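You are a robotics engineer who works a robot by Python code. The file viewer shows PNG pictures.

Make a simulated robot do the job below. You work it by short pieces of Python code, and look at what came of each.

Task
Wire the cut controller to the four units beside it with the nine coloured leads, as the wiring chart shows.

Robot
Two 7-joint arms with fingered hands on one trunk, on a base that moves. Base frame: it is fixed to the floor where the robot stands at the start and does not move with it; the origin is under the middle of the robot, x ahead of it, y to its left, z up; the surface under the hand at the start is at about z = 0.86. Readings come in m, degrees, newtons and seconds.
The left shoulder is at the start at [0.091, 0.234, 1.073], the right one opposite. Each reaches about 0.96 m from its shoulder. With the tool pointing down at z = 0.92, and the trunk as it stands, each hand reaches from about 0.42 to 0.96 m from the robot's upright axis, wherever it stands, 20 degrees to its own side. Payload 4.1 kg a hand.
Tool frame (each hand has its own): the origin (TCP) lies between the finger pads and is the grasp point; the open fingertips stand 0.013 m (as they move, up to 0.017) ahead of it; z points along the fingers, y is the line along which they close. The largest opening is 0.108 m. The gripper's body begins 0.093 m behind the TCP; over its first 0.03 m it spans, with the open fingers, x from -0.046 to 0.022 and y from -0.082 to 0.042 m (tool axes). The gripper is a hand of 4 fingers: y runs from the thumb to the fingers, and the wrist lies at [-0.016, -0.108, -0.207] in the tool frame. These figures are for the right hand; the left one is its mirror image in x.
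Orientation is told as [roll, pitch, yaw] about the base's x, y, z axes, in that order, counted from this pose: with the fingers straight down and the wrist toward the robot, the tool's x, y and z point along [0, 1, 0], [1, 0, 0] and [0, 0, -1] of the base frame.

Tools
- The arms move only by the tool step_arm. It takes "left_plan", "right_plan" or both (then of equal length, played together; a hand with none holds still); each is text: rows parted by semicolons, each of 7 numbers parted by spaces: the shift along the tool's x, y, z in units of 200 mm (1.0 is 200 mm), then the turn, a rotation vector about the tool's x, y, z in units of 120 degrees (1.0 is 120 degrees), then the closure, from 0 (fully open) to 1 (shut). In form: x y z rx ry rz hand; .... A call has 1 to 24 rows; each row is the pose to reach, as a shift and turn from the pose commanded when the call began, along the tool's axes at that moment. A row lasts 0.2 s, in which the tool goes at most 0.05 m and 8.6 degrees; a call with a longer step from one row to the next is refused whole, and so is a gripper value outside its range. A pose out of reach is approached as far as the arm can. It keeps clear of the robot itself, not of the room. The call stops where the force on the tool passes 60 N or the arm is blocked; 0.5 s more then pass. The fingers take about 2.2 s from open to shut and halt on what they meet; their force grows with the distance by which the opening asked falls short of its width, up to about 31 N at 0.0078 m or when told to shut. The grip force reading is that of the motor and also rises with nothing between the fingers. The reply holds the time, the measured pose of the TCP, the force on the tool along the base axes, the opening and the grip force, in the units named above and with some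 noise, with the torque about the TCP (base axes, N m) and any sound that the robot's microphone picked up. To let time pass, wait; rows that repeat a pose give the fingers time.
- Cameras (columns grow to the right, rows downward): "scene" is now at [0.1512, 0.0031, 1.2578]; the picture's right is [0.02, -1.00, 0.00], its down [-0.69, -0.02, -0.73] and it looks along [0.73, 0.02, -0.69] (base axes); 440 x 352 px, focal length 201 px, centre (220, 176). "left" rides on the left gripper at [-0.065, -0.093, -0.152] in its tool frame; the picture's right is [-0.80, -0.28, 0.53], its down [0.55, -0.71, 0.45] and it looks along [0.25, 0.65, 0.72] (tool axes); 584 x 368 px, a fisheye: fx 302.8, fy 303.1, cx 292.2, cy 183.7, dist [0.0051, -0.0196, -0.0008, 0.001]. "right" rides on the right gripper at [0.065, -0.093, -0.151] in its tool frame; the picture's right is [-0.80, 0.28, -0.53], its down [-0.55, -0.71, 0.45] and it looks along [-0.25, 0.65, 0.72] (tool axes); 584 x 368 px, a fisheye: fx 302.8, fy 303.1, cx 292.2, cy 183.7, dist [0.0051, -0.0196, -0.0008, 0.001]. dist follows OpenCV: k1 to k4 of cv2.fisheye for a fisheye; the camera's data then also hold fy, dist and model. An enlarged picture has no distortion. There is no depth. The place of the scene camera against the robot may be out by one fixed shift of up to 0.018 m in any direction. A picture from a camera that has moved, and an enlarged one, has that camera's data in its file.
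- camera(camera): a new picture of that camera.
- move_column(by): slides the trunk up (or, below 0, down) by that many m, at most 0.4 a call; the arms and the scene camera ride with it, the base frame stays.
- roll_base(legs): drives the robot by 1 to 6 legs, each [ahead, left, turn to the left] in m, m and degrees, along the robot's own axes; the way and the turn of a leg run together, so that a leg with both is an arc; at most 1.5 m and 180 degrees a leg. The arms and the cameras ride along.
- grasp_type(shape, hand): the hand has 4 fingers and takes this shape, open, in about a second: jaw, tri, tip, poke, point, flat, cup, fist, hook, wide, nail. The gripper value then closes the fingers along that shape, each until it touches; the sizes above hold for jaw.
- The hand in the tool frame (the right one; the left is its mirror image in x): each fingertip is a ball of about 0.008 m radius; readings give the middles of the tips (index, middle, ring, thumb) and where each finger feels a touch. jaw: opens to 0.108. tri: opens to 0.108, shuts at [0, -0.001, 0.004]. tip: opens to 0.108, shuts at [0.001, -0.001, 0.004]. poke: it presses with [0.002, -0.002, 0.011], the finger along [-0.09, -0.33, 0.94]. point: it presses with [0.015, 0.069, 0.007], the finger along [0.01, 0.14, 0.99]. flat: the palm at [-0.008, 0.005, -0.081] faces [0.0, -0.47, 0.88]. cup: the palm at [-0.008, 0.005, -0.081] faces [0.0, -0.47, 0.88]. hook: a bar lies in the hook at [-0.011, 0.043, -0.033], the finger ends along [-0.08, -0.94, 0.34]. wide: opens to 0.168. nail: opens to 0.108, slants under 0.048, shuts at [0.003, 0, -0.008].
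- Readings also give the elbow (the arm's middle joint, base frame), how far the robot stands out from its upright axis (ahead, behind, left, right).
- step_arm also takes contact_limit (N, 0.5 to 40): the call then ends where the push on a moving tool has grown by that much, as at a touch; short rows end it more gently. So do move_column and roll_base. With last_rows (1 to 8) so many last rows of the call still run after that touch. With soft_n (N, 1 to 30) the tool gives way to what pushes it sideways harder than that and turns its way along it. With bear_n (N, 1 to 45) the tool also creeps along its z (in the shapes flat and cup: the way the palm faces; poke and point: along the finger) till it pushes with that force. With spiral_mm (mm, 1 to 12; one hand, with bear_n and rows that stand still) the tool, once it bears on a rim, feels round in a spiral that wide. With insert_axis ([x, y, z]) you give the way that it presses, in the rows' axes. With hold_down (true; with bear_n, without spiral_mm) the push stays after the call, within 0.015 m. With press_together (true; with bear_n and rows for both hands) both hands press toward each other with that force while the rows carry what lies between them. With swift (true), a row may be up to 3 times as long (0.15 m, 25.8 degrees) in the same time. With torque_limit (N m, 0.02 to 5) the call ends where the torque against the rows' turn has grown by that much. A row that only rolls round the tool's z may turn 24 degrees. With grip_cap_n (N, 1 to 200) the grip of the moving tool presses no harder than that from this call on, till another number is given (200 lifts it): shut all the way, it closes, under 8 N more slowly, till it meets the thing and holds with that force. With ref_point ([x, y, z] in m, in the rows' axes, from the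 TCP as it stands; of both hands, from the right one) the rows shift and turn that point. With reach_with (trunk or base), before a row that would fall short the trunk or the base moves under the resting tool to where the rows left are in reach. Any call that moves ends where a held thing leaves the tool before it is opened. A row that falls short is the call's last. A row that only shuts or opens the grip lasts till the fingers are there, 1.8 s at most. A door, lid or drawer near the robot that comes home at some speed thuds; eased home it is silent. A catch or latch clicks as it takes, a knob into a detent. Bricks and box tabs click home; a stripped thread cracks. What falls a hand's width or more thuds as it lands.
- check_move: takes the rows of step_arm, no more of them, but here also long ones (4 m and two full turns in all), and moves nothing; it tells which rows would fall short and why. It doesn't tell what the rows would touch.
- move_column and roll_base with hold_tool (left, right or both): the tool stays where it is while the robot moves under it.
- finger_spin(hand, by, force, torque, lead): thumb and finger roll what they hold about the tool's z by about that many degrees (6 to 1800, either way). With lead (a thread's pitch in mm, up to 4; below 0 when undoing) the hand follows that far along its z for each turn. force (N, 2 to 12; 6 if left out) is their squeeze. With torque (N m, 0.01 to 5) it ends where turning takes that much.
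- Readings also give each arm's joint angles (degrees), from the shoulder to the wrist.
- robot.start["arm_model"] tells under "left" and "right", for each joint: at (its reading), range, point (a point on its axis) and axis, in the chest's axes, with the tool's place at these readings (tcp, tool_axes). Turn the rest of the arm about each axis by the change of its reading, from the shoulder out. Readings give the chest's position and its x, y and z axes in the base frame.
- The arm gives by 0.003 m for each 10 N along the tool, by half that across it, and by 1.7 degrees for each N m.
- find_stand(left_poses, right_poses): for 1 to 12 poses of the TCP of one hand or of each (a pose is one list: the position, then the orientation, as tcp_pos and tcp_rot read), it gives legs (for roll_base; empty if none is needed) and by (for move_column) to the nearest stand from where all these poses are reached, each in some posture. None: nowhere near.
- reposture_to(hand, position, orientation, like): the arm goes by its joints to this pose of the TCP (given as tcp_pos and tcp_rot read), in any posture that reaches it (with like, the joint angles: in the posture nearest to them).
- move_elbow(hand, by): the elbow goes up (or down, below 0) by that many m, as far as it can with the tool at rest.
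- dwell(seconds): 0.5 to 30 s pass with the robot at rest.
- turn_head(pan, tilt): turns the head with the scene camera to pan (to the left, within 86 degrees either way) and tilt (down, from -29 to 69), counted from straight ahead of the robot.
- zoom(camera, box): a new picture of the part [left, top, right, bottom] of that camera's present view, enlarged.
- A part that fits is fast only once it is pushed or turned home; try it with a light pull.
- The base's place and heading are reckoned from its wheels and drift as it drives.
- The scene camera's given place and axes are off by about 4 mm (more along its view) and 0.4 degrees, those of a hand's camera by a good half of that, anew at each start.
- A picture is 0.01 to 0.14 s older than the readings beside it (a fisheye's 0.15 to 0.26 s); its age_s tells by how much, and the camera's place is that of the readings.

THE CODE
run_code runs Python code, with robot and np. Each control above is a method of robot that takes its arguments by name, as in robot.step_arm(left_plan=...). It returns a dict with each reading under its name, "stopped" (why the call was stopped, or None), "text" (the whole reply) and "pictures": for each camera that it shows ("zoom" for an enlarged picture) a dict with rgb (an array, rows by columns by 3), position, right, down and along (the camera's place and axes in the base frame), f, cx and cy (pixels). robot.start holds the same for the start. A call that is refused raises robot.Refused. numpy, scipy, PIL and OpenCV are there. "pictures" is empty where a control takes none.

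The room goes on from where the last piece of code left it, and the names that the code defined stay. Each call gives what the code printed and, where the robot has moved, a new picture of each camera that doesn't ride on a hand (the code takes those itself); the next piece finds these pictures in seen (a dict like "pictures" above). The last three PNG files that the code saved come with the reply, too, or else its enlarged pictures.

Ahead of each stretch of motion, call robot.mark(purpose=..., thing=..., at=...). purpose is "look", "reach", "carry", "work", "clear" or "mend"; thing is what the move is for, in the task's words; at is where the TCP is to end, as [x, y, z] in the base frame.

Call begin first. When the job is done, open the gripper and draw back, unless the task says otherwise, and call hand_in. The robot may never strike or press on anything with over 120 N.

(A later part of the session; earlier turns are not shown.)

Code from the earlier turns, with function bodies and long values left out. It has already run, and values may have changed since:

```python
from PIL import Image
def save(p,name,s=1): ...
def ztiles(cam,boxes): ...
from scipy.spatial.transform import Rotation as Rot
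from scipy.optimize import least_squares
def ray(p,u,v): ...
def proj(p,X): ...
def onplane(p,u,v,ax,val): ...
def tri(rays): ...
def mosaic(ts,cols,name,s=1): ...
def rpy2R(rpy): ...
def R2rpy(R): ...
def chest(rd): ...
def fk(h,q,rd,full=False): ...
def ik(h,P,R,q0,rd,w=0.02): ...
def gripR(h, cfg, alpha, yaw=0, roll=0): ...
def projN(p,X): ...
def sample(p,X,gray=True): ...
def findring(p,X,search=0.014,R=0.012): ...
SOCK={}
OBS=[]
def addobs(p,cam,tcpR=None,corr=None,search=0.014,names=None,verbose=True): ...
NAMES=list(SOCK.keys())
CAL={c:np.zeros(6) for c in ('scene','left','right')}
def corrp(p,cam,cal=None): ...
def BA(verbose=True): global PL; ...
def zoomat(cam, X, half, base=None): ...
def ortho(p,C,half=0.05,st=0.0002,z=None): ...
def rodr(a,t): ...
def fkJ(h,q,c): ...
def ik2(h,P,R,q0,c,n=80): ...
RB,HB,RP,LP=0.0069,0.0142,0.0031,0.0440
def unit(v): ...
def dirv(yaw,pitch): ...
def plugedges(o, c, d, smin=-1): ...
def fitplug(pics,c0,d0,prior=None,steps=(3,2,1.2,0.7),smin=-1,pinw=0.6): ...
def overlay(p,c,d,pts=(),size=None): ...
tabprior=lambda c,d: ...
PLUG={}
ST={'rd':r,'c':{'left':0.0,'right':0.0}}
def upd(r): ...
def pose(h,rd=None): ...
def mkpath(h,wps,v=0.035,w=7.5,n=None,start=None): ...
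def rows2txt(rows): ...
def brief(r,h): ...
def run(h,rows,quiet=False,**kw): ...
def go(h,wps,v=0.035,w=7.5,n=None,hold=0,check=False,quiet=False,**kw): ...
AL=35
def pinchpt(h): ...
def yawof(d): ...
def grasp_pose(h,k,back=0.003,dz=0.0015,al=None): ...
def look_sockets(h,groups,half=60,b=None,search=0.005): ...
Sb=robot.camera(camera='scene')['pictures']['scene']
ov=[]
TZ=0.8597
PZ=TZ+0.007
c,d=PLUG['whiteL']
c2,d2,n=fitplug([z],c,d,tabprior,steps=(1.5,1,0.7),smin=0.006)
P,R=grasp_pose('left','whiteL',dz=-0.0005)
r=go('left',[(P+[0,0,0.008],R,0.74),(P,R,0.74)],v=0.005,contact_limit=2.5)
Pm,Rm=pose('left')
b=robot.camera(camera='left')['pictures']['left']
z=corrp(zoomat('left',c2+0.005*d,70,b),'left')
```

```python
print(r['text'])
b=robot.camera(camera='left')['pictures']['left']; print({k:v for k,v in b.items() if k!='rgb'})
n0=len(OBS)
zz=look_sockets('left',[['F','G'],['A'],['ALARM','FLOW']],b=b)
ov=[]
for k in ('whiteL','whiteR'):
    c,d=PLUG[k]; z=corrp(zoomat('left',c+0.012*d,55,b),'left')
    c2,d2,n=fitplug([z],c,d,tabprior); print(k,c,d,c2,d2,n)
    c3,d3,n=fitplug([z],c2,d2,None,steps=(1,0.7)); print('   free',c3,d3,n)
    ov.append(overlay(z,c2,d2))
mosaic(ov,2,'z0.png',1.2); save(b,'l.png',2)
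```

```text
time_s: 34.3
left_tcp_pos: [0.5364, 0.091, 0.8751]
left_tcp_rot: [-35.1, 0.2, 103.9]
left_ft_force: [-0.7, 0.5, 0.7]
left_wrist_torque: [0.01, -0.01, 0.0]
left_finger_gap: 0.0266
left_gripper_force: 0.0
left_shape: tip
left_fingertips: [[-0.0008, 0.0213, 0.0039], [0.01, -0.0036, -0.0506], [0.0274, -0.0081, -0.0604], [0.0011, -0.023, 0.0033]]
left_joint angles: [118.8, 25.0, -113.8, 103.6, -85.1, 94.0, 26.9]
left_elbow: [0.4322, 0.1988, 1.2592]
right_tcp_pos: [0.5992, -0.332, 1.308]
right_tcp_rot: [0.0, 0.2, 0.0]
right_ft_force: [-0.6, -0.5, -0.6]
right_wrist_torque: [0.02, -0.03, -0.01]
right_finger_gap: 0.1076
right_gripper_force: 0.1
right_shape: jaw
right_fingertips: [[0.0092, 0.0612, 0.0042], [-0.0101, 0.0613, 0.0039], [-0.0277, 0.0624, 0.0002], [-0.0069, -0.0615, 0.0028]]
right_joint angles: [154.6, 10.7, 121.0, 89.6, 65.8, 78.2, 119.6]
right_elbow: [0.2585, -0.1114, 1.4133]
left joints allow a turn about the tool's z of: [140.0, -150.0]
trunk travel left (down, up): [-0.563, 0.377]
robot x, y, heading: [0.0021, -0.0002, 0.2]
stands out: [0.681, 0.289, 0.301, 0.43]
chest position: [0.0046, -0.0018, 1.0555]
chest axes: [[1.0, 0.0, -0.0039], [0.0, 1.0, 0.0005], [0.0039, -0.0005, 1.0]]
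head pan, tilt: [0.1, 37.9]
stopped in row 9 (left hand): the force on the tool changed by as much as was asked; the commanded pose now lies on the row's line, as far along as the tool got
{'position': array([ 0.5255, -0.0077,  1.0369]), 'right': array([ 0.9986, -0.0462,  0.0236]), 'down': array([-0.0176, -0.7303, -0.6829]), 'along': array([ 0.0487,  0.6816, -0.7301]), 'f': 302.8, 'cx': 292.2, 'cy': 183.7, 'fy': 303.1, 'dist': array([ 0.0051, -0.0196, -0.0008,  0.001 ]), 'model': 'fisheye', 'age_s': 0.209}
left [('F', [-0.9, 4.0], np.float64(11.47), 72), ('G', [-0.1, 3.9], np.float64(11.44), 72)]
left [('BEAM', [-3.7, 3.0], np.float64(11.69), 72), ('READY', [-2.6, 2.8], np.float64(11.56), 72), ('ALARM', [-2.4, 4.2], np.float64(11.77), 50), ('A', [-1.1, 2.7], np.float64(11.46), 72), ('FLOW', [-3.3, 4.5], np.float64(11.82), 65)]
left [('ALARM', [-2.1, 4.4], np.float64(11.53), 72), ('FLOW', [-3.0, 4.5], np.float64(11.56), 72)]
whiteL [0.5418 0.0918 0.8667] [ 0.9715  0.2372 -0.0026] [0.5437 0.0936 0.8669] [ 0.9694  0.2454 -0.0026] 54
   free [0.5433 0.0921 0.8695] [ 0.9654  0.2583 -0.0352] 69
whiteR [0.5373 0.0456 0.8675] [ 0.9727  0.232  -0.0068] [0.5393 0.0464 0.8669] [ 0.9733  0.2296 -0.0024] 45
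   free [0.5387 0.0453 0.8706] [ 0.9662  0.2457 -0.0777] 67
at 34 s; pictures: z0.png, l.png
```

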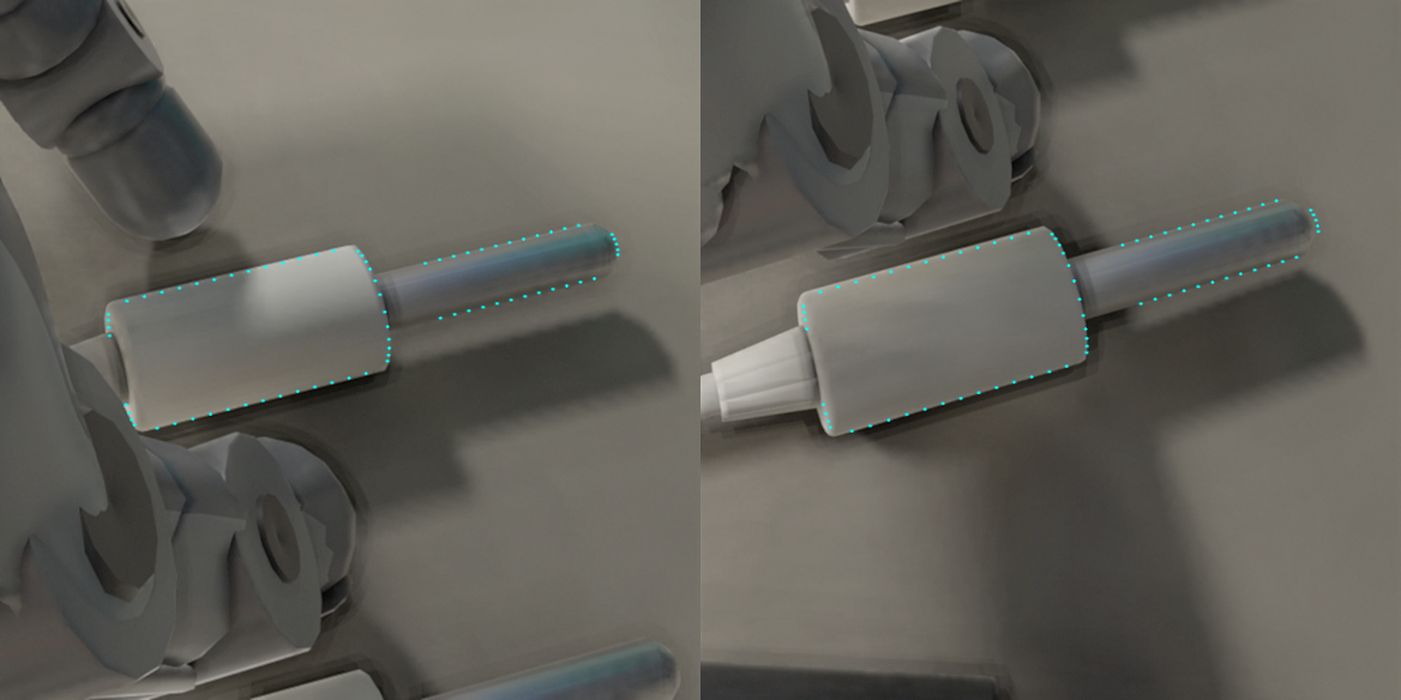

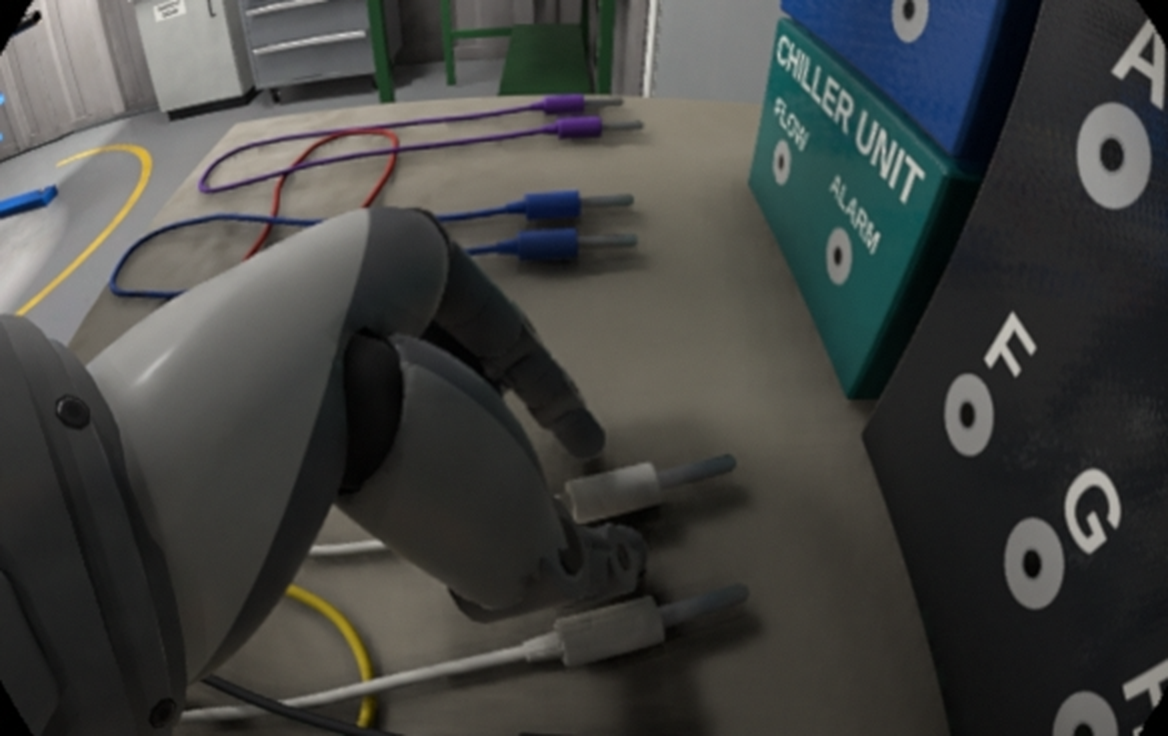

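```python
del OBS[n0:]
r=upd(robot.dwell(seconds=0.5)); brief(r,'left')
b=robot.camera(camera='left')['pictures']['left']; print({k:v for k,v in b.items() if k!='rgb'})
zz=look_sockets('left',[['F','G'],['A'],['ALARM','FLOW']],b=b)
ov=[]
for k in ('whiteL','whiteR'):
    c,d=PLUG[k]; z=corrp(zoomat('left',c+0.012*d,55,b),'left')
    c2,d2,n=fitplug([z],c,d,tabprior); print(k,c,d,c2,d2,n)
    ov.append(overlay(z,c2,d2))
mosaic(ov,2,'z0.png',1.2)
```

```text
left t 34.8 stop None pos [0.5364, 0.091, 0.8752] rot [-35.1, 0.0, 103.8] F [0.1, -0.9, 1.0] T [0.0, 0.01, 0.0] gap 0.0266 grip 0.0
   q [118.8, 25.0, -113.8, 103.5, -85.1, 94.1, 26.9] elbow [0.4322, 0.1988, 1.2592]
   | left_mean force: [-0.18, 0.07, -0.01]
   | right_mean force: [-0.34, 0.05, -0.06]
{'position': array([ 0.5255, -0.0078,  1.0368]), 'right': array([ 0.9986, -0.0463,  0.0235]), 'down': array([-0.0177, -0.7298, -0.6835]), 'along': array([ 0.0487,  0.6822, -0.7296]), 'f': 302.8, 'cx': 292.2, 'cy': 183.7, 'fy': 303.1, 'dist': array([ 0.0051, -0.0196, -0.0008,  0.001 ]), 'model': 'fisheye', 'age_s': 0.22}
left [('F', [-0.8, 4.0], np.float64(11.45), 72), ('G', [-0.0, 4.0], np.float64(11.43), 72)]
left [('BEAM', [-3.5, 2.6], np.float64(11.72), 68), ('READY', [-2.5, 2.6], np.float64(11.55), 72), ('ALARM', [-2.4, 4.1], np.float64(11.76), 50), ('A', [-1.0, 2.5], np.float64(11.45), 72), ('FLOW', [-3.3, 4.2], np.float64(11.8), 64)]
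left [('ALARM', [-2.2, 4.2], np.float64(11.52), 72), ('FLOW', [-3.1, 4.2], np.float64(11.56), 72)]
whiteL [0.5418 0.0918 0.8667] [ 0.9715  0.2372 -0.0026] [0.5437 0.0935 0.8669] [ 0.9696  0.2447 -0.0028] 47
whiteR [0.5373 0.0456 0.8675] [ 0.9727  0.232  -0.0068] [0.5395 0.0464 0.8669] [ 0.9733  0.2296 -0.0025] 45
at 35 s; pictures: scene, z0.png
```

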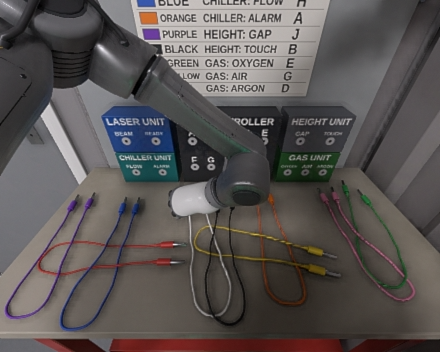

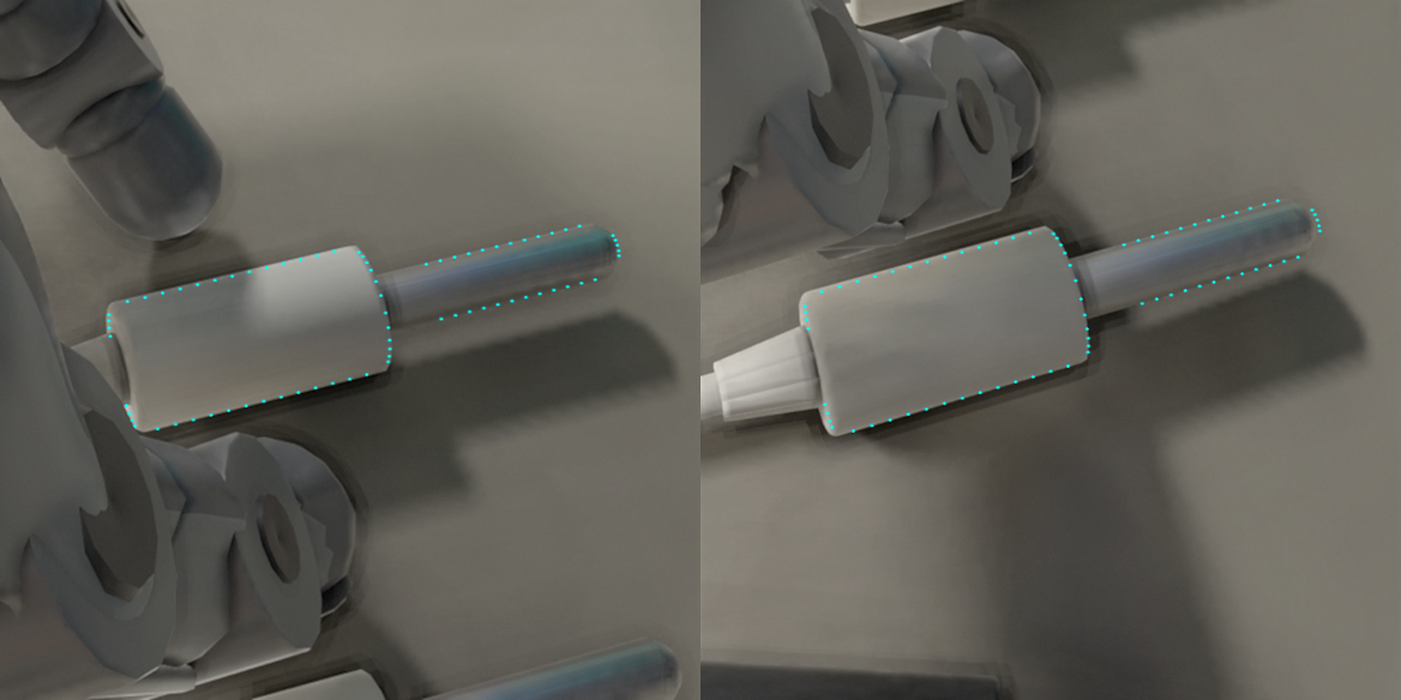

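```python
print(sorted(set((o['cam'],tuple(np.round(o['p']['position'],3))) for o in OBS)))
OBS[:]=[o for o in OBS if not(o['cam']=='left' and 1.05<o['p']['position'][2]<1.08)]
BA(2)
```

```text
[('left', (np.float64(0.366), np.float64(0.103), np.float64(1.13))), ('left', (np.float64(0.519), np.float64(-0.008), np.float64(1.059))), ('left', (np.float64(0.526), np.float64(-0.008), np.float64(1.037))), ('right', (np.float64(0.506), np.float64(-0.266), np.float64(1.459))), ('scene', (np.float64(0.151), np.float64(0.003), np.float64(1.258))), ('scene', (np.float64(0.156), np.float64(-0.0), np.float64(1.267))), ('scene', (np.float64(0.156), np.float64(0.001), np.float64(1.267))), ('scene', (np.float64(0.167), np.float64(0.001), np.float64(1.316)))]
{'scene': array([-0.5,  1.2, -6.7,  6.6, -0.1,  0. ]), 'left': array([-2.2, -1. , -0.8,  1.5, -1.4, -0.7]), 'right': array([-1.5, -2. ,  0.3,  0. , -1.8, -0.6]), 'shift': array([ 6.7,  3.6, -6.4])} plane [ 0.6379 -0.0012  0.0007] sd [0.7174 1.451  1.2042 0.8268 1.5457] cost 6.314340959239208
('scene', ['READY', 'ALARM'], array([-0.08, -0.01]), 0.01)
('scene', ['ALARM', 'A', 'B'], array([-0.06,  0.01]), 0.01)
('scene', ['D', 'E', 'J'], array([-0.05,  0.01]), 0.01)
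('scene', ['BEAM', 'READY', 'ALARM'], array([0.01, 0.05]), 0.01)
('scene', ['A', 'B', 'C'], array([-0.  ,  0.04]), 0.01)
('scene', ['GAP', 'TOUCH', 'OXYGEN'], array([0.04, 0.03]), 0.01)
('scene', ['READY', 'ALARM'], array([ 0.02, -0.04]), 0.0)
('scene', ['A', 'B', 'C'], array([ 0.03, -0.04]), 0.01)
('scene', ['GAP', 'TOUCH', 'OXYGEN'], array([ 0.06, -0.05]), 0.01)
('left', ['A', 'B', 'F'], array([ 0.04, -0.03]), 0.03)
('left', ['READY', 'ALARM'], array([-0.05,  0.08]), 0.03)
('left', ['C', 'H', 'J'], array([-0.02, -0.11]), 0.02)
('right', ['GAP', 'TOUCH', 'OXYGEN'], array([-0.02, -0.03]), 0.01)
('right', ['A', 'B', 'C'], array([-0.05, -0.  ]), 0.01)
('scene', ['BEAM', 'READY', 'ALARM'], array([ 0.01, -0.  ]), 0.01)
('left', ['F', 'G'], array([0.14, 0.08]), 0.01)
('left', ['BEAM', 'READY', 'ALARM'], array([ 0.06, -0.03]), 0.03)
('left', ['ALARM', 'FLOW'], array([0.18, 0.09]), 0.01)
BEAM [0.6377 0.255  1.0089]
READY [0.6378 0.1758 1.0089]
ALARM [0.6377 0.1759 0.9049]
A [0.6379 0.0779 1.0088]
B [0.6379 0.0303 1.0087]
C [ 0.638  -0.0172  1.0087]
D [ 0.638  -0.0647  1.0087]
E [ 0.6381 -0.1123  1.0087]
F [0.6378 0.0779 0.9246]
G [0.6379 0.0304 0.9246]
H [ 0.6379 -0.0172  0.9245]
J [ 0.638  -0.0647  0.9245]
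K [ 0.638  -0.1123  0.9244]
GAP [ 0.6382 -0.2104  1.0086]
TOUCH [ 0.6383 -0.2897  1.0086]
OXYGEN [ 0.6381 -0.1975  0.9046]
AIR [ 0.6382 -0.2501  0.9045]
ARGON [ 0.6383 -0.3026  0.9045]
FLOW [0.6376 0.255  0.905 ]
at 35 s; pictures: none, as the robot has not moved
```

```python
LAY={'BEAM':(.275,.145),'READY':(.195,.145),'FLOW':(.275,.04),'ALARM':(.195,.04),'GAP':(-.195,.145),'TOUCH':(-.275,.145),'OXYGEN':(-.182,.04),'AIR':(-.235,.04),'ARGON':(-.288,.04)}
for i,k in enumerate('ABCDE'): LAY[k]=(.096-.048*i,.145)
for i,k in enumerate('FGHJK'): LAY[k]=(.096-.048*i,.06)
LAYA=np.array([[0,*LAY[k]] for k in NAMES])
PAN=np.array([0.638,-0.018,0.862,0.0])
def socks(pan): return pan[:3]+LAYA@rodr([0,0,1],pan[3]).T
def nudge(p,e,about=None):
    q=dict(p); Rr=Rot.from_rotvec(e[3:]).as_matrix(); a=np.array(p['position']) if about is None else about
    q['position']=a+Rr@(np.array(p['position'])-a)+e[:3]
    for k in ('right','down','along'): q[k]=Rr@np.array(p[k])
    return q
def BA2(verbose=1):
    global PAN,TZ,PZ
    V=[]
    for o in OBS:
        for v in V:
            if v['cam']==o['cam'] and np.linalg.norm(v['pos']-o['p']['position'])<0.0015 and np.linalg.norm(v['al']-o['p']['along'])<0.01: break
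        else: v=dict(cam=o['cam'],pos=o['p']['position'],al=o['p']['along'],p=o['p'],obs=[]); V.append(v)
        v['obs'].append(o)
    for v in V:
        v['xy']=np.array([[(o['uv'][0]-o['p']['cx'])/o['p']['f'],(o['uv'][1]-o['p']['cy'])/o['p']['f']] for o in v['obs']])
        v['idx']=[NAMES.index(o['k']) for o in v['obs']]; v['w']=np.array([1. if o['inl']>60 else 0.3 for o in v['obs']])
        v['p']=dict(v['p'],f=1.,cx=0.,cy=0.)
    def un(x): return {'scene':x[0:6]*1e-3,'left':x[6:12]*1e-3,'right':x[12:18]*1e-3,'shift':x[18:21]*1e-3},x[21:25]*1e-3,x[25:].reshape(-1,6)
    def res(x):
        cal,pan,E=un(x); S=socks(pan); out=[]
        for v,e in zip(V,E):
            p=nudge(corrp(v['p'],v['cam'],cal),e*1e-3); dist=(S[v['idx']]-p['position'])@p['along']
            out.append(((projN(p,S[v['idx']])-v['xy'])*(dist*v['w'])[:,None]).ravel()*1000/0.06)
            out.append(e/([.5,.5,.5,1,1,1] if v['cam']=='scene' else [.8,.8,.8,2,2,2]))
        out+=[x[0:3]/[3,3,5],x[3:6]/5,x[6:9]/2,x[9:12]/3,x[12:15]/2,x[15:18]/3,x[18:21]/8,[x[24]/20]]
        return np.concatenate(out)
    x0=np.r_[CAL['scene'],CAL['left'],CAL['right'],CAL['shift'],PAN,np.zeros(6*len(V))]*1000
    s=least_squares(res,x0,loss='soft_l1',f_scale=2.0,max_nfev=40)
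    cal,PAN,E=un(s.x); CAL.update(cal)
    for k,X in zip(NAMES,socks(PAN)): SOCK[k]=X
    TZ=PAN[2]; PZ=TZ+0.007
    print({k:np.round(v*1000,1) for k,v in CAL.items()},'PAN',PAN,'cost',round(s.cost,1))
    if verbose:
        for v,e in zip(V,E): print('  ',v['cam'],v['pos'],len(v['obs']),np.round(e,2))
BA2()
```

```text
{'scene': array([-0.5,  0.8, -5.4,  7.9,  0.1,  0. ]), 'left': array([-1.2,  0.8,  0.3,  1.3, -0.6, -1.3]), 'right': array([ 1.5, -1.1,  0.2,  0. , -0.8,  0.2]), 'shift': array([ 2.5,  3.3, -6.6])} PAN [ 0.6402 -0.0179  0.8611 -0.0001] cost 13.1
   scene [0.1512 0.0031 1.2578] 22 [ 0.   -0.03  0.07  0.11 -0.05  0.08]
   scene [0.1668 0.0012 1.3161] 20 [-0.05  0.06 -0.13 -0.09 -0.02 -0.09]
   scene [0.1561 0.0012 1.267 ] 17 [ 0.   -0.04  0.05  0.04 -0.1  -0.02]
   left [0.3658 0.1027 1.1302] 11 [-0.16 -0.09  0.42  0.56 -2.1   0.7 ]
   right [ 0.5062 -0.2662  1.459 ] 15 [ 0.21 -0.09  0.17  0.31  0.15  0.1 ]
   scene [ 0.1565 -0.0004  1.267 ] 5 [ 0.06  0.01 -0.01 -0.02 -0.08 -0.03]
   left [ 0.5255 -0.0078  1.0368] 9 [-0.07  0.14 -0.55 -0.41 -1.03 -1.07]
at 35 s; pictures: none, as the robot has not moved
```

```python
c,d=PLUG['whiteL']; z=corrp(zoomat('left',c+0.012*d,55,b),'left')
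c2,d2,n=fitplug([z],c+[0.001,0.001,0.001],d,tabprior); print(c2,d2,n); PLUG['whiteL']=(c2,d2)
P,R=grasp_pose('left','whiteL',dz=0.002); print(P,pose('left')[0])
r=go('left',[(P,R,0.74)],n=2,hold=3)
Pm,Rm=pose('left'); print([Pm+Rm@np.array(t) for t in r['left_fingertips']])
b=robot.camera(camera='left')['pictures']['left']
z=corrp(zoomat('left',c2+0.005*d,60,b),'left')
Image.fromarray(overlay(z,*PLUG['whiteL'],pts=[Pm+Rm@np.array(t) for t in r['left_fingertips']])).resize((876,876)).save('z0.png')
```

```text
[0.5425 0.0931 0.8683] [ 0.9702  0.2423 -0.0027] 67
[0.5363 0.0926 0.873 ] [0.5364 0.091  0.8752]
left t 36.2 stop None pos [0.5352, 0.0932, 0.8734] rot [-35.2, 0.3, 103.8] F [0.6, -0.8, 3.4] T [-0.1, -0.04, 0.0] gap 0.0287 grip 0.0
   q [118.7, 25.2, -113.9, 103.8, -85.4, 93.8, 27.2] elbow [0.4325, 0.2019, 1.2594]
   | left_mean force: [0.84, -1.32, 4.74]
   | left_touch: [-, -, -, [0.0064, -0.0241, 0.0115]]
   | right_mean force: [0.1, -0.09, 0.29]
   | left joints allow a turn about the tool's z of: [140.0, -150.0]
[array([0.5329, 0.1146, 0.8706]), array([0.4998, 0.081 , 0.909 ]), array([0.4815, 0.0719, 0.907 ]), array([0.5412, 0.0719, 0.8709])]
at 36 s; pictures: scene, z0.png
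```

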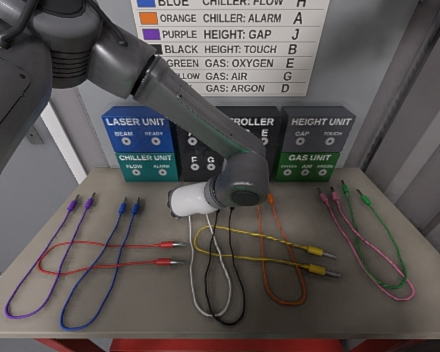

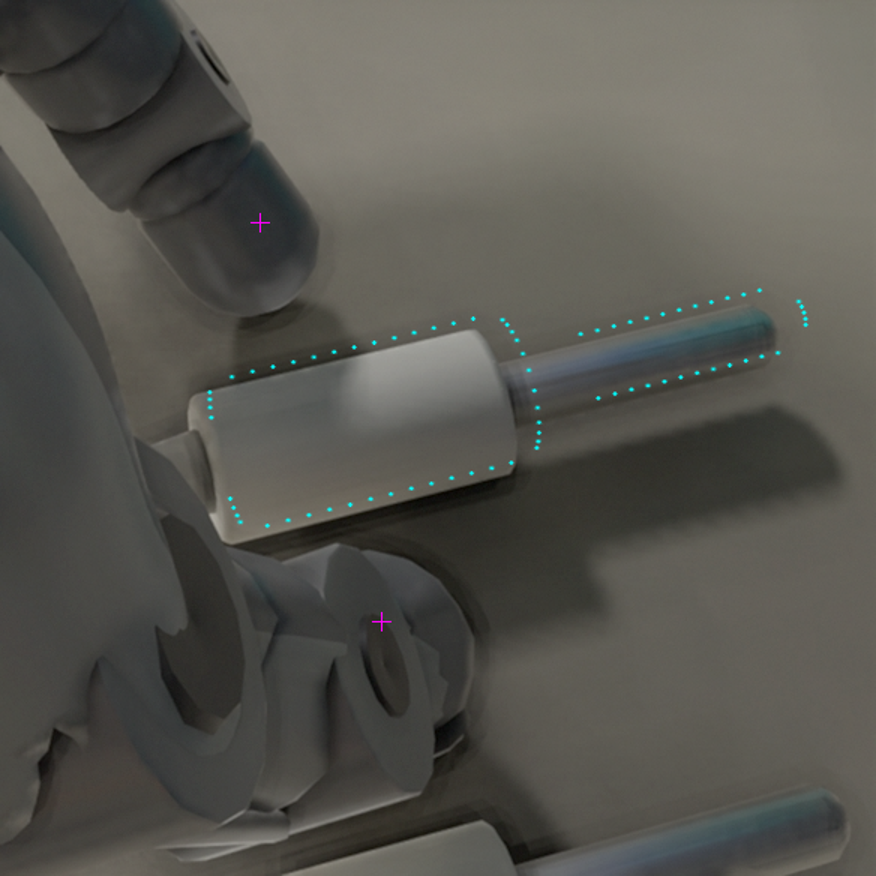

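```python
Pm,Rm=pose('left')
rows=np.array([np.r_[Rm.T@[0,0,0.0008],0,0,0,c] for c in (0.80,0.86,0.92,1.0,1.0,1.0)])
r=run('left',rows); print(r['left_fingertips'])
b=robot.camera(camera='left')['pictures']['left']
Pm,Rm=pose('left')
z=corrp(zoomat('left',c2+0.005*d,60,b),'left')
Image.fromarray(overlay(z,*PLUG['whiteL'],pts=[Pm+Rm@np.array(t) for t in r['left_fingertips']])).resize((876,876)).save('z0.png')
```

```text
left t 38.1 stop None pos [0.5349, 0.0922, 0.8763] rot [-35.3, 0.0, 103.8] F [-0.6, 0.2, 6.0] T [0.04, 0.0, -0.01] gap 0.008 grip 31.0
   q [118.8, 25.2, -113.9, 103.8, -85.2, 94.1, 27.0] elbow [0.4299, 0.2028, 1.2619]
   | left_mean force: [-0.57, 0.39, 4.96]
   | left_touch: [[0.0023, 0.0038, 0.0066], -, -, [0.0021, -0.0066, 0.0062]]
   | right_mean force: [0.16, -0.09, 0.0]
   | left joints allow a turn about the tool's z of: [140.0, -150.0]
[[-0.0026, 0.0049, 0.002], [0.0094, -0.0034, -0.0625], [0.0267, -0.0048, -0.0716], [-0.0019, -0.0068, -0.0002]]
at 38 s; pictures: scene, z0.png
```

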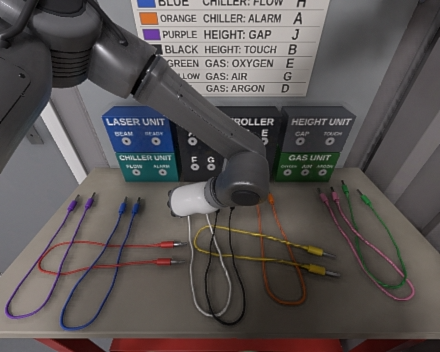

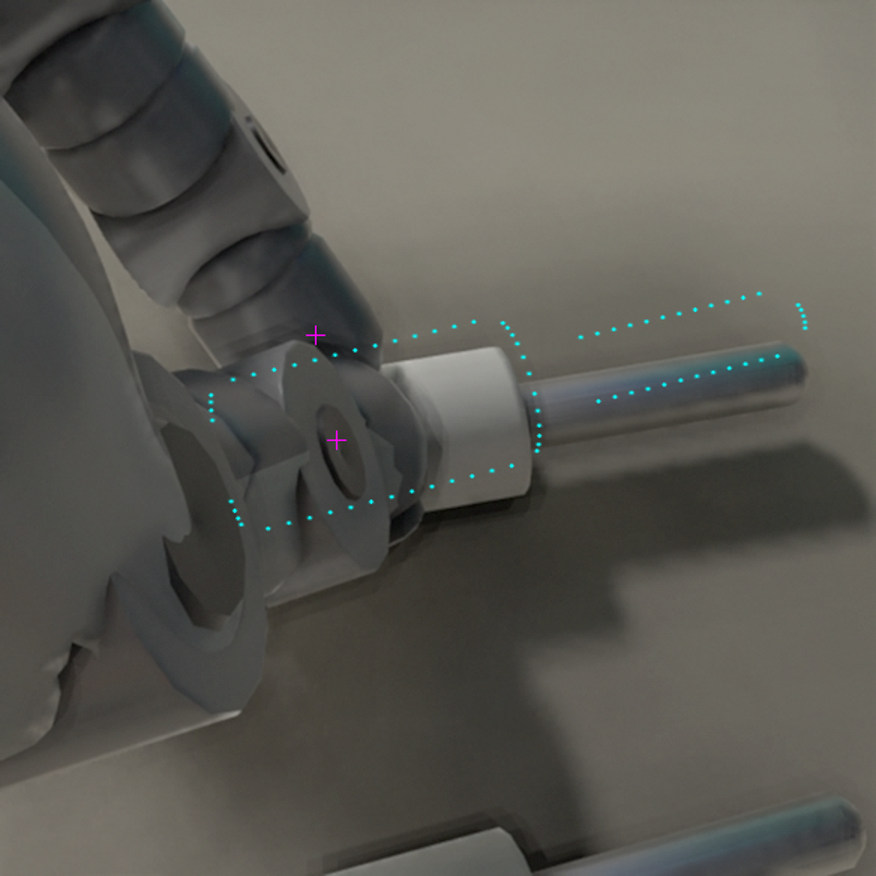

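```python
Pm,Rm=pose('left')
robot.mark(purpose='carry',thing='white lead, first plug',at=(Pm+[0,0,0.02]).tolist())
r=go('left',[(Pm+[0,0,0.02],Rm,1.0)],v=0.008,hold=2); print(r['left_fingertips'])
b=robot.camera(camera='left')['pictures']['left']
Pm,Rm=pose('left')
z=corrp(zoomat('left',c2+0.005*d+[0,0,0.01],70,b),'left')
Image.fromarray(overlay(z,*PLUG['whiteL'],pts=[Pm+Rm@np.array(t) for t in r['left_fingertips']])).resize((876,876)).save('z0.png')
```

```text
left t 40.0 stop None pos [0.5365, 0.092, 0.8933] rot [-35.2, 0.0, 103.8] F [-0.1, -0.6, 0.8] T [-0.03, 0.0, 0.02] gap 0.0079 grip 14.0
   q [120.3, 26.6, -113.0, 104.0, -84.2, 95.0, 25.4] elbow [0.4251, 0.21, 1.2728]
   | left_mean force: [0.04, 0.15, -0.12]
   | left_touch: [[0.0027, 0.0031, 0.0096], -, -, [0.0035, -0.0079, 0.0088]]
   | right_mean force: [-0.14, -0.12, -0.42]
   | left joints allow a turn about the tool's z of: [140.0, -160.0]
[[-0.0026, 0.0049, 0.002], [0.0089, -0.0023, -0.0631], [0.0266, -0.0047, -0.0707], [-0.0008, -0.0084, 0.0008]]
at 40 s; pictures: scene, z0.png
```

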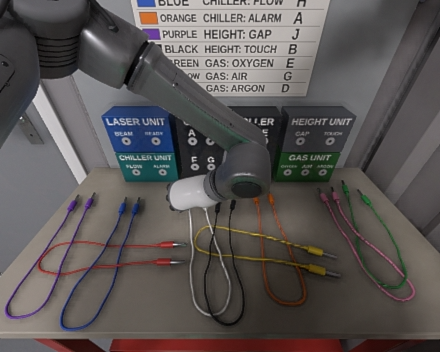

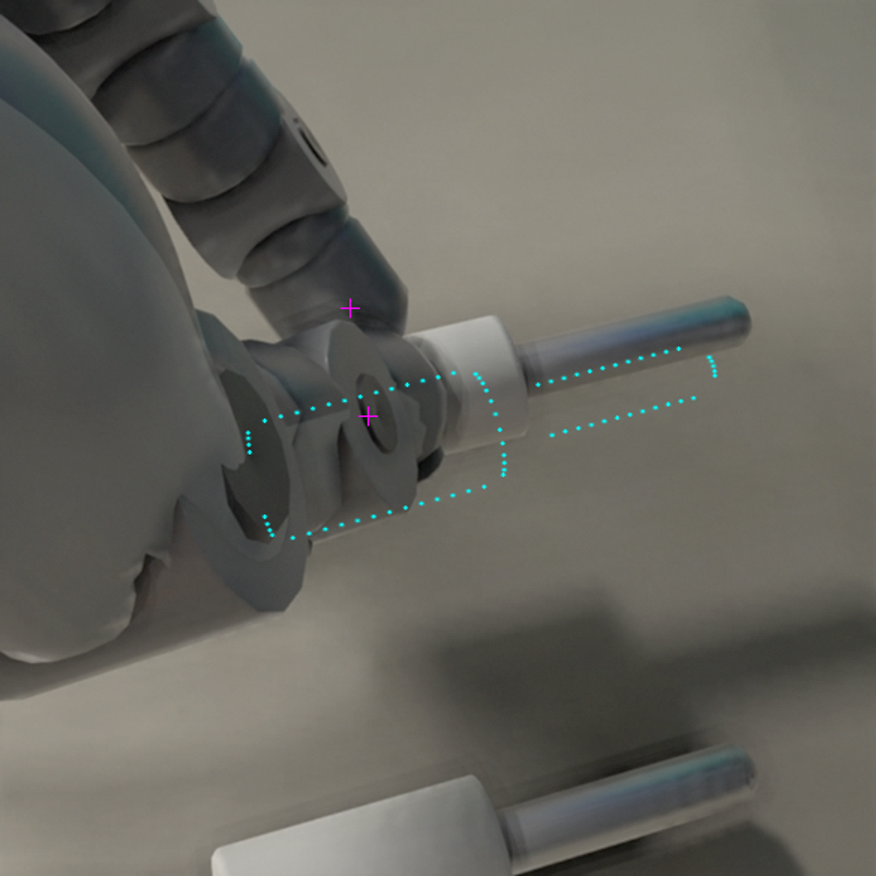

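```python
def pinprior(h,Pm,Rm,ymid,sy=0.0005,syaw=0.03):
    return lambda c,d:[((Rm.T@(c-Pm))[1]-ymid)/sy,(Rm.T@d)[1]/syaw]
z=corrp(zoomat('left',c2+0.018*d+[0,0,0.012],48,b),'left')
c0=Pm+Rm@np.array([0.002,-0.0024,0.013])+0.003*d
c,dd,n=fitplug([z],c0,d,pinprior('left',Pm,Rm,-0.0024),smin=0.006,pinw=1)
print(c,dd,n,'tool',Rm.T@(c-Pm),Rm.T@dd)
Image.fromarray(overlay(z,c,dd,pts=[Pm+Rm@np.array(t) for t in r['left_fingertips']]+[Pm+Rm@np.array(t) for t in ([0.0027, 0.0031, 0.0096],[0.0035, -0.0079, 0.0088])])).resize((876,876)).save('z0.png')
Sb=robot.camera(camera='scene')['pictures']['scene']
zs=corrp(zoomat('scene',c,29,Sb),'scene')
Image.fromarray(overlay(zs,c,dd)).resize((880,704)).save('z1.png')
Rb=robot.camera(camera='right')['pictures']['right']; print(proj(Rb,c)); save(Rb,'r.png',1.5)
```

```text
[0.5431 0.0912 0.8834] [ 0.9728  0.2316 -0.0087] 37 tool [ 0.0006 -0.0024  0.0117] [-0.8121 -0.0072  0.5835]
[-14.8355 201.2916]
at 40 s; pictures: z0.png, z1.png, r.png
```

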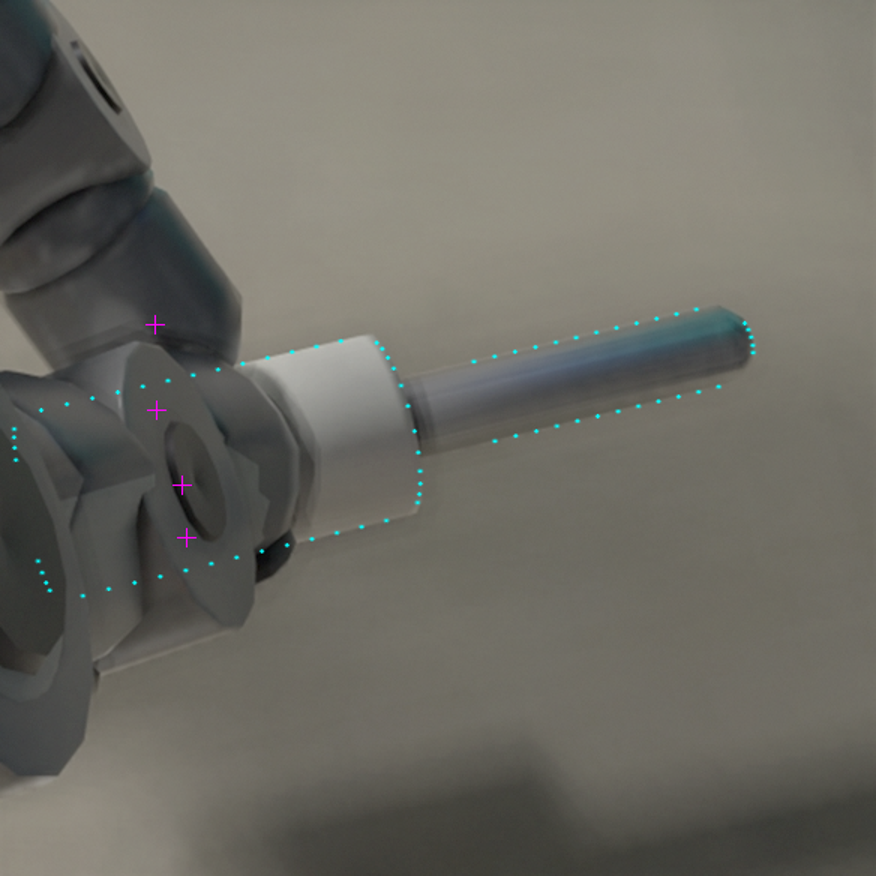

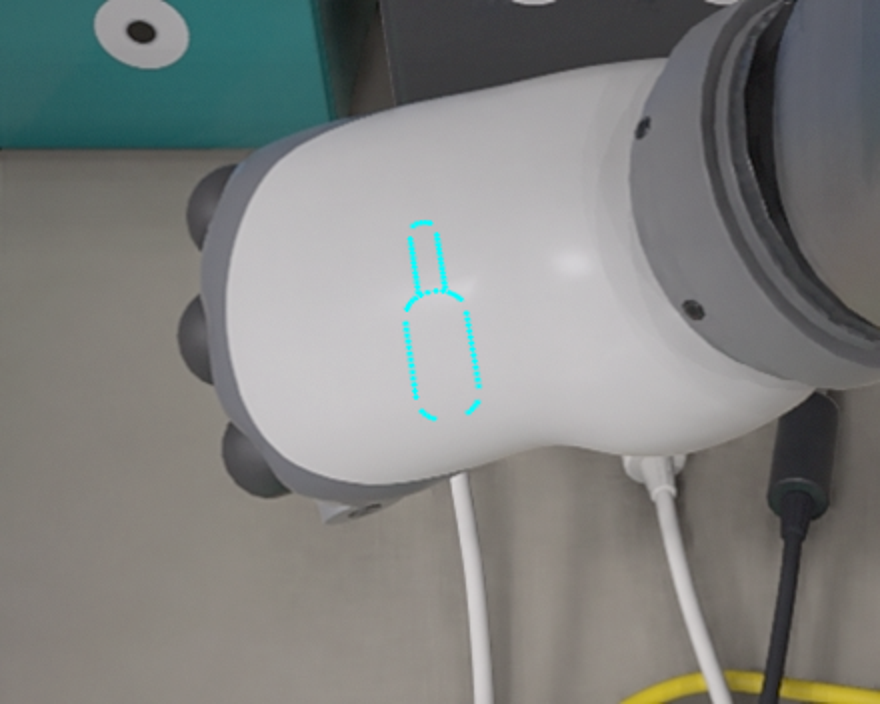

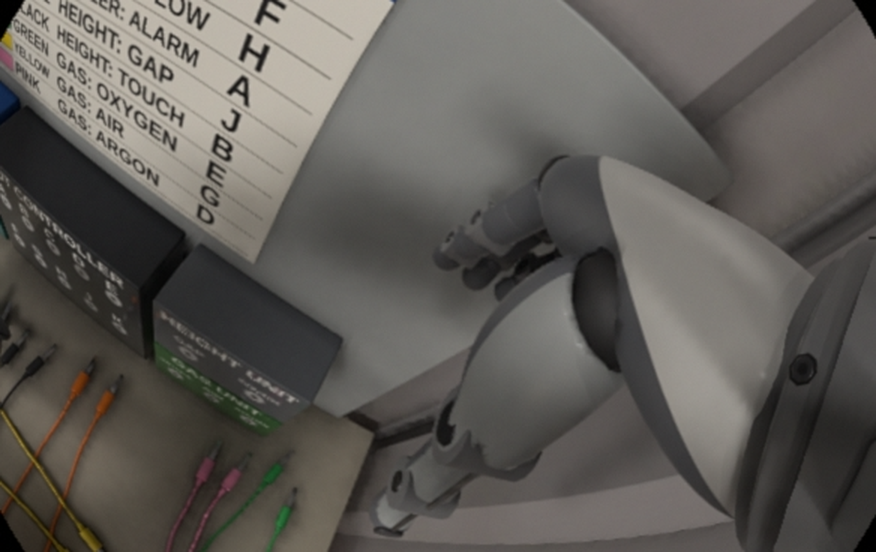

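```python
HELD={'left':(Rm.T@(c-Pm),Rm.T@dd)}
YOFF={'left':0.0,'right':0.0}
def insert_pose(h,k,gap,roll=0):
    ct,dt=HELD[h]; R=gripR(h,'I',AL,0,roll); d=R@dt; ax=np.cross(d,[1,0,0]); R=Rot.from_rotvec(ax/max(np.linalg.norm(ax),1e-9)*np.arccos(np.clip(d[0],-1,1))).as_matrix()@R
    return SOCK[k]-[gap,0,0]-R@(ct+LP*dt),R
def pnp(h,zs,verbose=True):
    ob=[]
    for z in zs:
        pc=corrp(z,h); H,W=z['rgb'].shape[:2]
        for k,X in SOCK.items():
            if (X-pc['position'])@pc['along']<0.03 or k in USED: continue
            uv=proj(pc,X)
            if not(15<uv[0]<W-15 and 15<uv[1]<H-15): continue
            f=findring(pc,X,0.008,R=0.0117)
            if f is not None and abs(f[2]-0.0116)<0.0005: ob.append((pc,k,f[0],f[3],f[1]))
    P0=pose(h)[0]
    def res(e):
        out=[e/[2,2,2,4,4,4]]
        for pc,k,uv,inl,_ in ob:
            p=nudge(pc,e*1e-3,P0); out.append((proj(p,SOCK[k])-uv)*((SOCK[k]-p['position'])@p['along'])/p['f']*1000/(0.08 if inl>60 else 0.2))
        return np.concatenate(out)
    s=least_squares(res,np.zeros(6),loss='soft_l1',f_scale=2)
    if verbose: print('pnp',[(k,int(i)) for _,k,_,i,_ in ob],np.round(s.x,2),'res',np.round(np.abs(s.fun[6:]).max(),1) if ob else None)
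    return s.x*1e-3,ob
USED=set()
def visible_sockets(h,b,k,nmax=3):
    pc=corrp(b,h); L=[]
    for n,X in SOCK.items():
        if n in USED or n==k or (X-pc['position'])@pc['along']<0.03: continue
        u,v=proj(pc,X)
        if 12<u<572 and 12<v<356: L.append((np.linalg.norm(X-SOCK[k]),n))
    return [n for _,n in sorted(L)[:nmax]]
def ymid(h,rd=None):
    rd=rd or ST['rd']; t=rd.get(h+'_touch')
    return t
def measure(h,k,name='z0.png',sy=0.0004,steps=(3,2,1.2,0.7),nmax=3):
    Pm,Rm=pose(h); ct,dt=HELD[h]; b=robot.camera(camera=h)['pictures'][h]
    tip=Pm+Rm@(ct+LP*dt)
    z=zoomat(h,tip-0.012*(Rm@dt),52,b)
    zs=[z]+[zoomat(h,SOCK[n],50,b) for n in visible_sockets(h,b,k,nmax)]
    e,ob=pnp(h,zs); zc=nudge(corrp(z,h),e,Pm)
    Pt=Pm+e[:3]; Rt=Rot.from_rotvec(e[3:]).as_matrix()@Rm
    c,d,n=fitplug([zc],Pt+Rt@ct,Rt@dt,pinprior(h,Pt,Rt,ct[1],sy,0.02),steps=steps,smin=0.006,pinw=1)
    HELD[h]=(Rt.T@(c-Pt),Rt.T@d); tip=c+LP*d
    print('tool',HELD[h],'n',n,'| tip-socket mm',np.round((tip-SOCK[k])*1000,2),'yaw,pitch',round(yawof(d),2),round(np.degrees(np.arcsin(d[2])),2))
    Image.fromarray(overlay(zc,c,d,pts=[SOCK[k]])).resize((876,876)).save(name)
    return dict(c=c,d=d,tip=tip,e=e,z=zc,ob=ob,b=b,Pt=Pt,Rt=Rt,zs=zs)
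P,R=insert_pose('left','F',0.007)
robot.mark(purpose='carry',thing='white lead to controller socket F',at=P.tolist())
r=go('left',[(P+[-0.018,0.002,-0.002],R),(P,R)],v=0.018,hold=2)
m=measure('left','F'); save(m['b'],'l.png',1.5)
```

```text
left t 42.1 stop None pos [0.5832, 0.0817, 0.9301] rot [-35.7, -0.1, 90.7] F [-0.1, -0.8, -0.3] T [-0.01, 0.05, 0.0] gap 0.0081 grip 14.4
   q [123.3, 30.9, -111.8, 103.3, -92.0, 91.8, 10.8] elbow [0.4089, 0.2298, 1.2941]
   | left_mean force: [0.02, -0.1, -0.48]
   | left_touch: [[0.0034, 0.0045, 0.0087], -, -, [0.0039, -0.0082, 0.0097]]
   | right_mean force: [0.24, 0.02, -0.06]
   | left joints allow a turn about the tool's z of: [230.0, -170.0]
pnp [('F', 69), ('G', 72), ('A', 72), ('B', 72)] [ 1.44 -0.07  1.35  0.53 -0.16 -1.27] res 0.2
tool (array([ 0.0017, -0.0023,  0.0126]), array([-0.8252, -0.0039,  0.5648])) n 43 | tip-socket mm [-5.54  1.6   0.11] yaw,pitch 0.4 1.32
at 43 s; pictures: scene, z0.png, l.png
```

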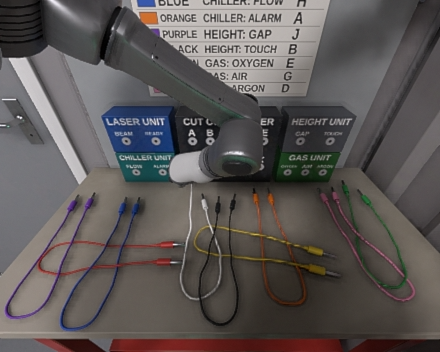

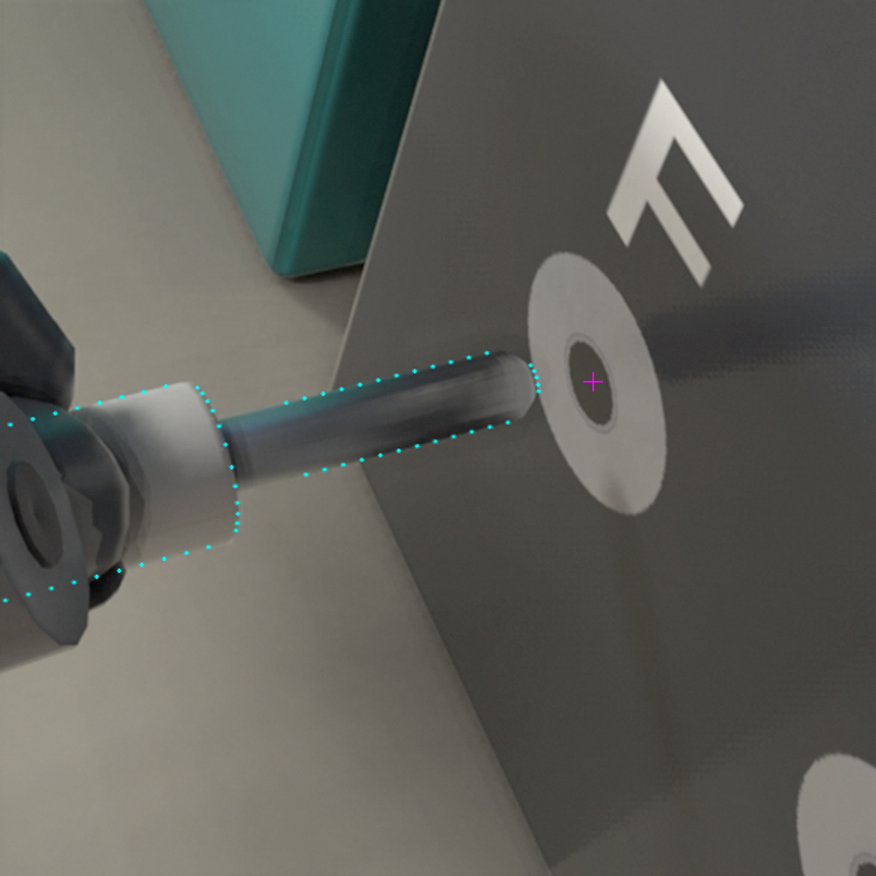

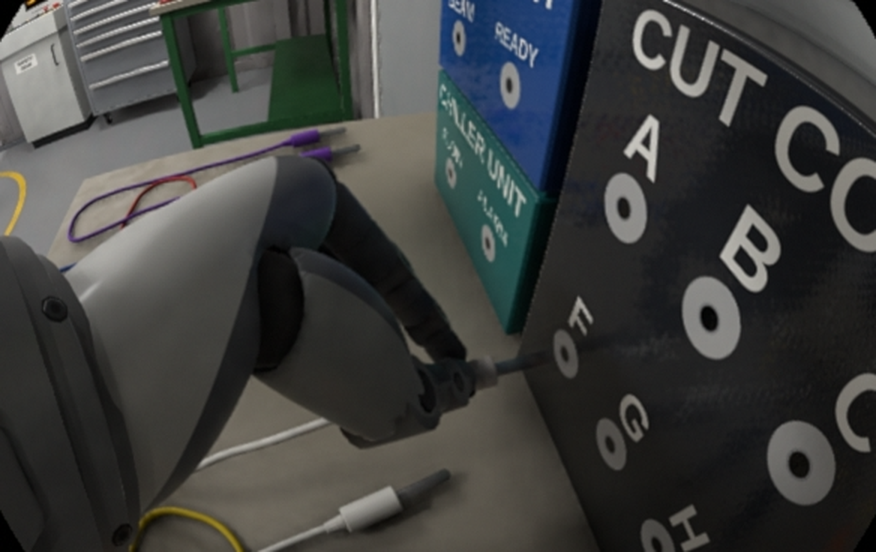

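```python
def aim(h,m,k,depth,off=(0,0)):
    # commanded pose that puts the measured tip at the given depth on the socket's axis
    Pm,Rm=pose(h); d=m['d']; ax=np.cross(d,[1,0,0]); dR=Rot.from_rotvec(ax).as_matrix()
    tipv=m['tip']-m['Pt']
    return Pm+(SOCK[k]+[depth,*off]-m['tip'])+tipv-dR@tipv,dR@Rm
P1,R1=aim('left',m,'F',-0.003); P2,_=aim('left',m,'F',0.010)
robot.mark(purpose='work',thing='push white plug into socket F',at=aim('left',m,'F',0.030)[0].tolist())
r=go('left',[(P1,R1),(P2,R1)],v=0.003,contact_limit=4,hold=2); print(P2)
m=measure('left','F')
```

```text
left t 44.7 stop stopped in row 6 (left hand): the held thing left the tool; the commanded pose is now the measured one pos [0.5926, 0.0787, 0.9308] rot [-34.4, -0.1, 90.2] F [0.7, -0.2, -0.6] T [0.02, -0.01, 0.0] gap 0.0 grip 10.0
   q [122.9, 31.2, -111.6, 101.2, -91.8, 91.5, 7.4] elbow [0.4142, 0.2327, 1.2938]
   | left joints allow a turn about the tool's z of: [220.0, -180.0]
   | stopped in row 6 (left hand): the held thing left the tool; the commanded pose is now the measured one
[0.599  0.0804 0.9311]
pnp [('F', 72), ('G', 72), ('A', 72), ('B', 72)] [ 0.45  0.23  1.91  1.46  0.79 -1.04] res 0.2
Traceback (most recent call last):
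  File "code26", line 44, in measure
    c,d,n=fitplug([zc],Pt+Rt@ct,Rt@dt,pinprior(h,Pt,Rt,ct[1],sy,0.02),steps=steps,smin=0.006,pinw=1)
          ~~~~~~~^^^^^^^^^^^^^^^^^^^^^^^^^^^^^^^^^^^^^^^^^^^^^^^^^^^^^^^^^^^^^^^^^^^^^^^^^^^^^^^^^^^
  File "code13", line 49, in fitplug
    x=least_squares(full,x,max_nfev=15,diff_step=None).x
      ~~~~~~~~~~~~~^^^^^^^^^^^^^^^^^^^^^^^^^^^^^^^^^^^
  File "code13", line 47, in full
    r=res(x); r=np.sign(r)*np.sqrt(np.log1p(r*r))
  File "code13", line 44, in res
    P,_,_=plugedges(p['position'],c,d); out.append(((projN(p,P)-tg)*nn).sum(1)/sc*w/(0.15*rngmm+0.05))
                                                     ~~~~~~~~~~^~~
ValueError: operands could not be broadcast together with shapes (79,2) (75,2)
at 45 s; pictures: scene, 132_zoom.png, 133_zoom.png, 134_zoom.png
```

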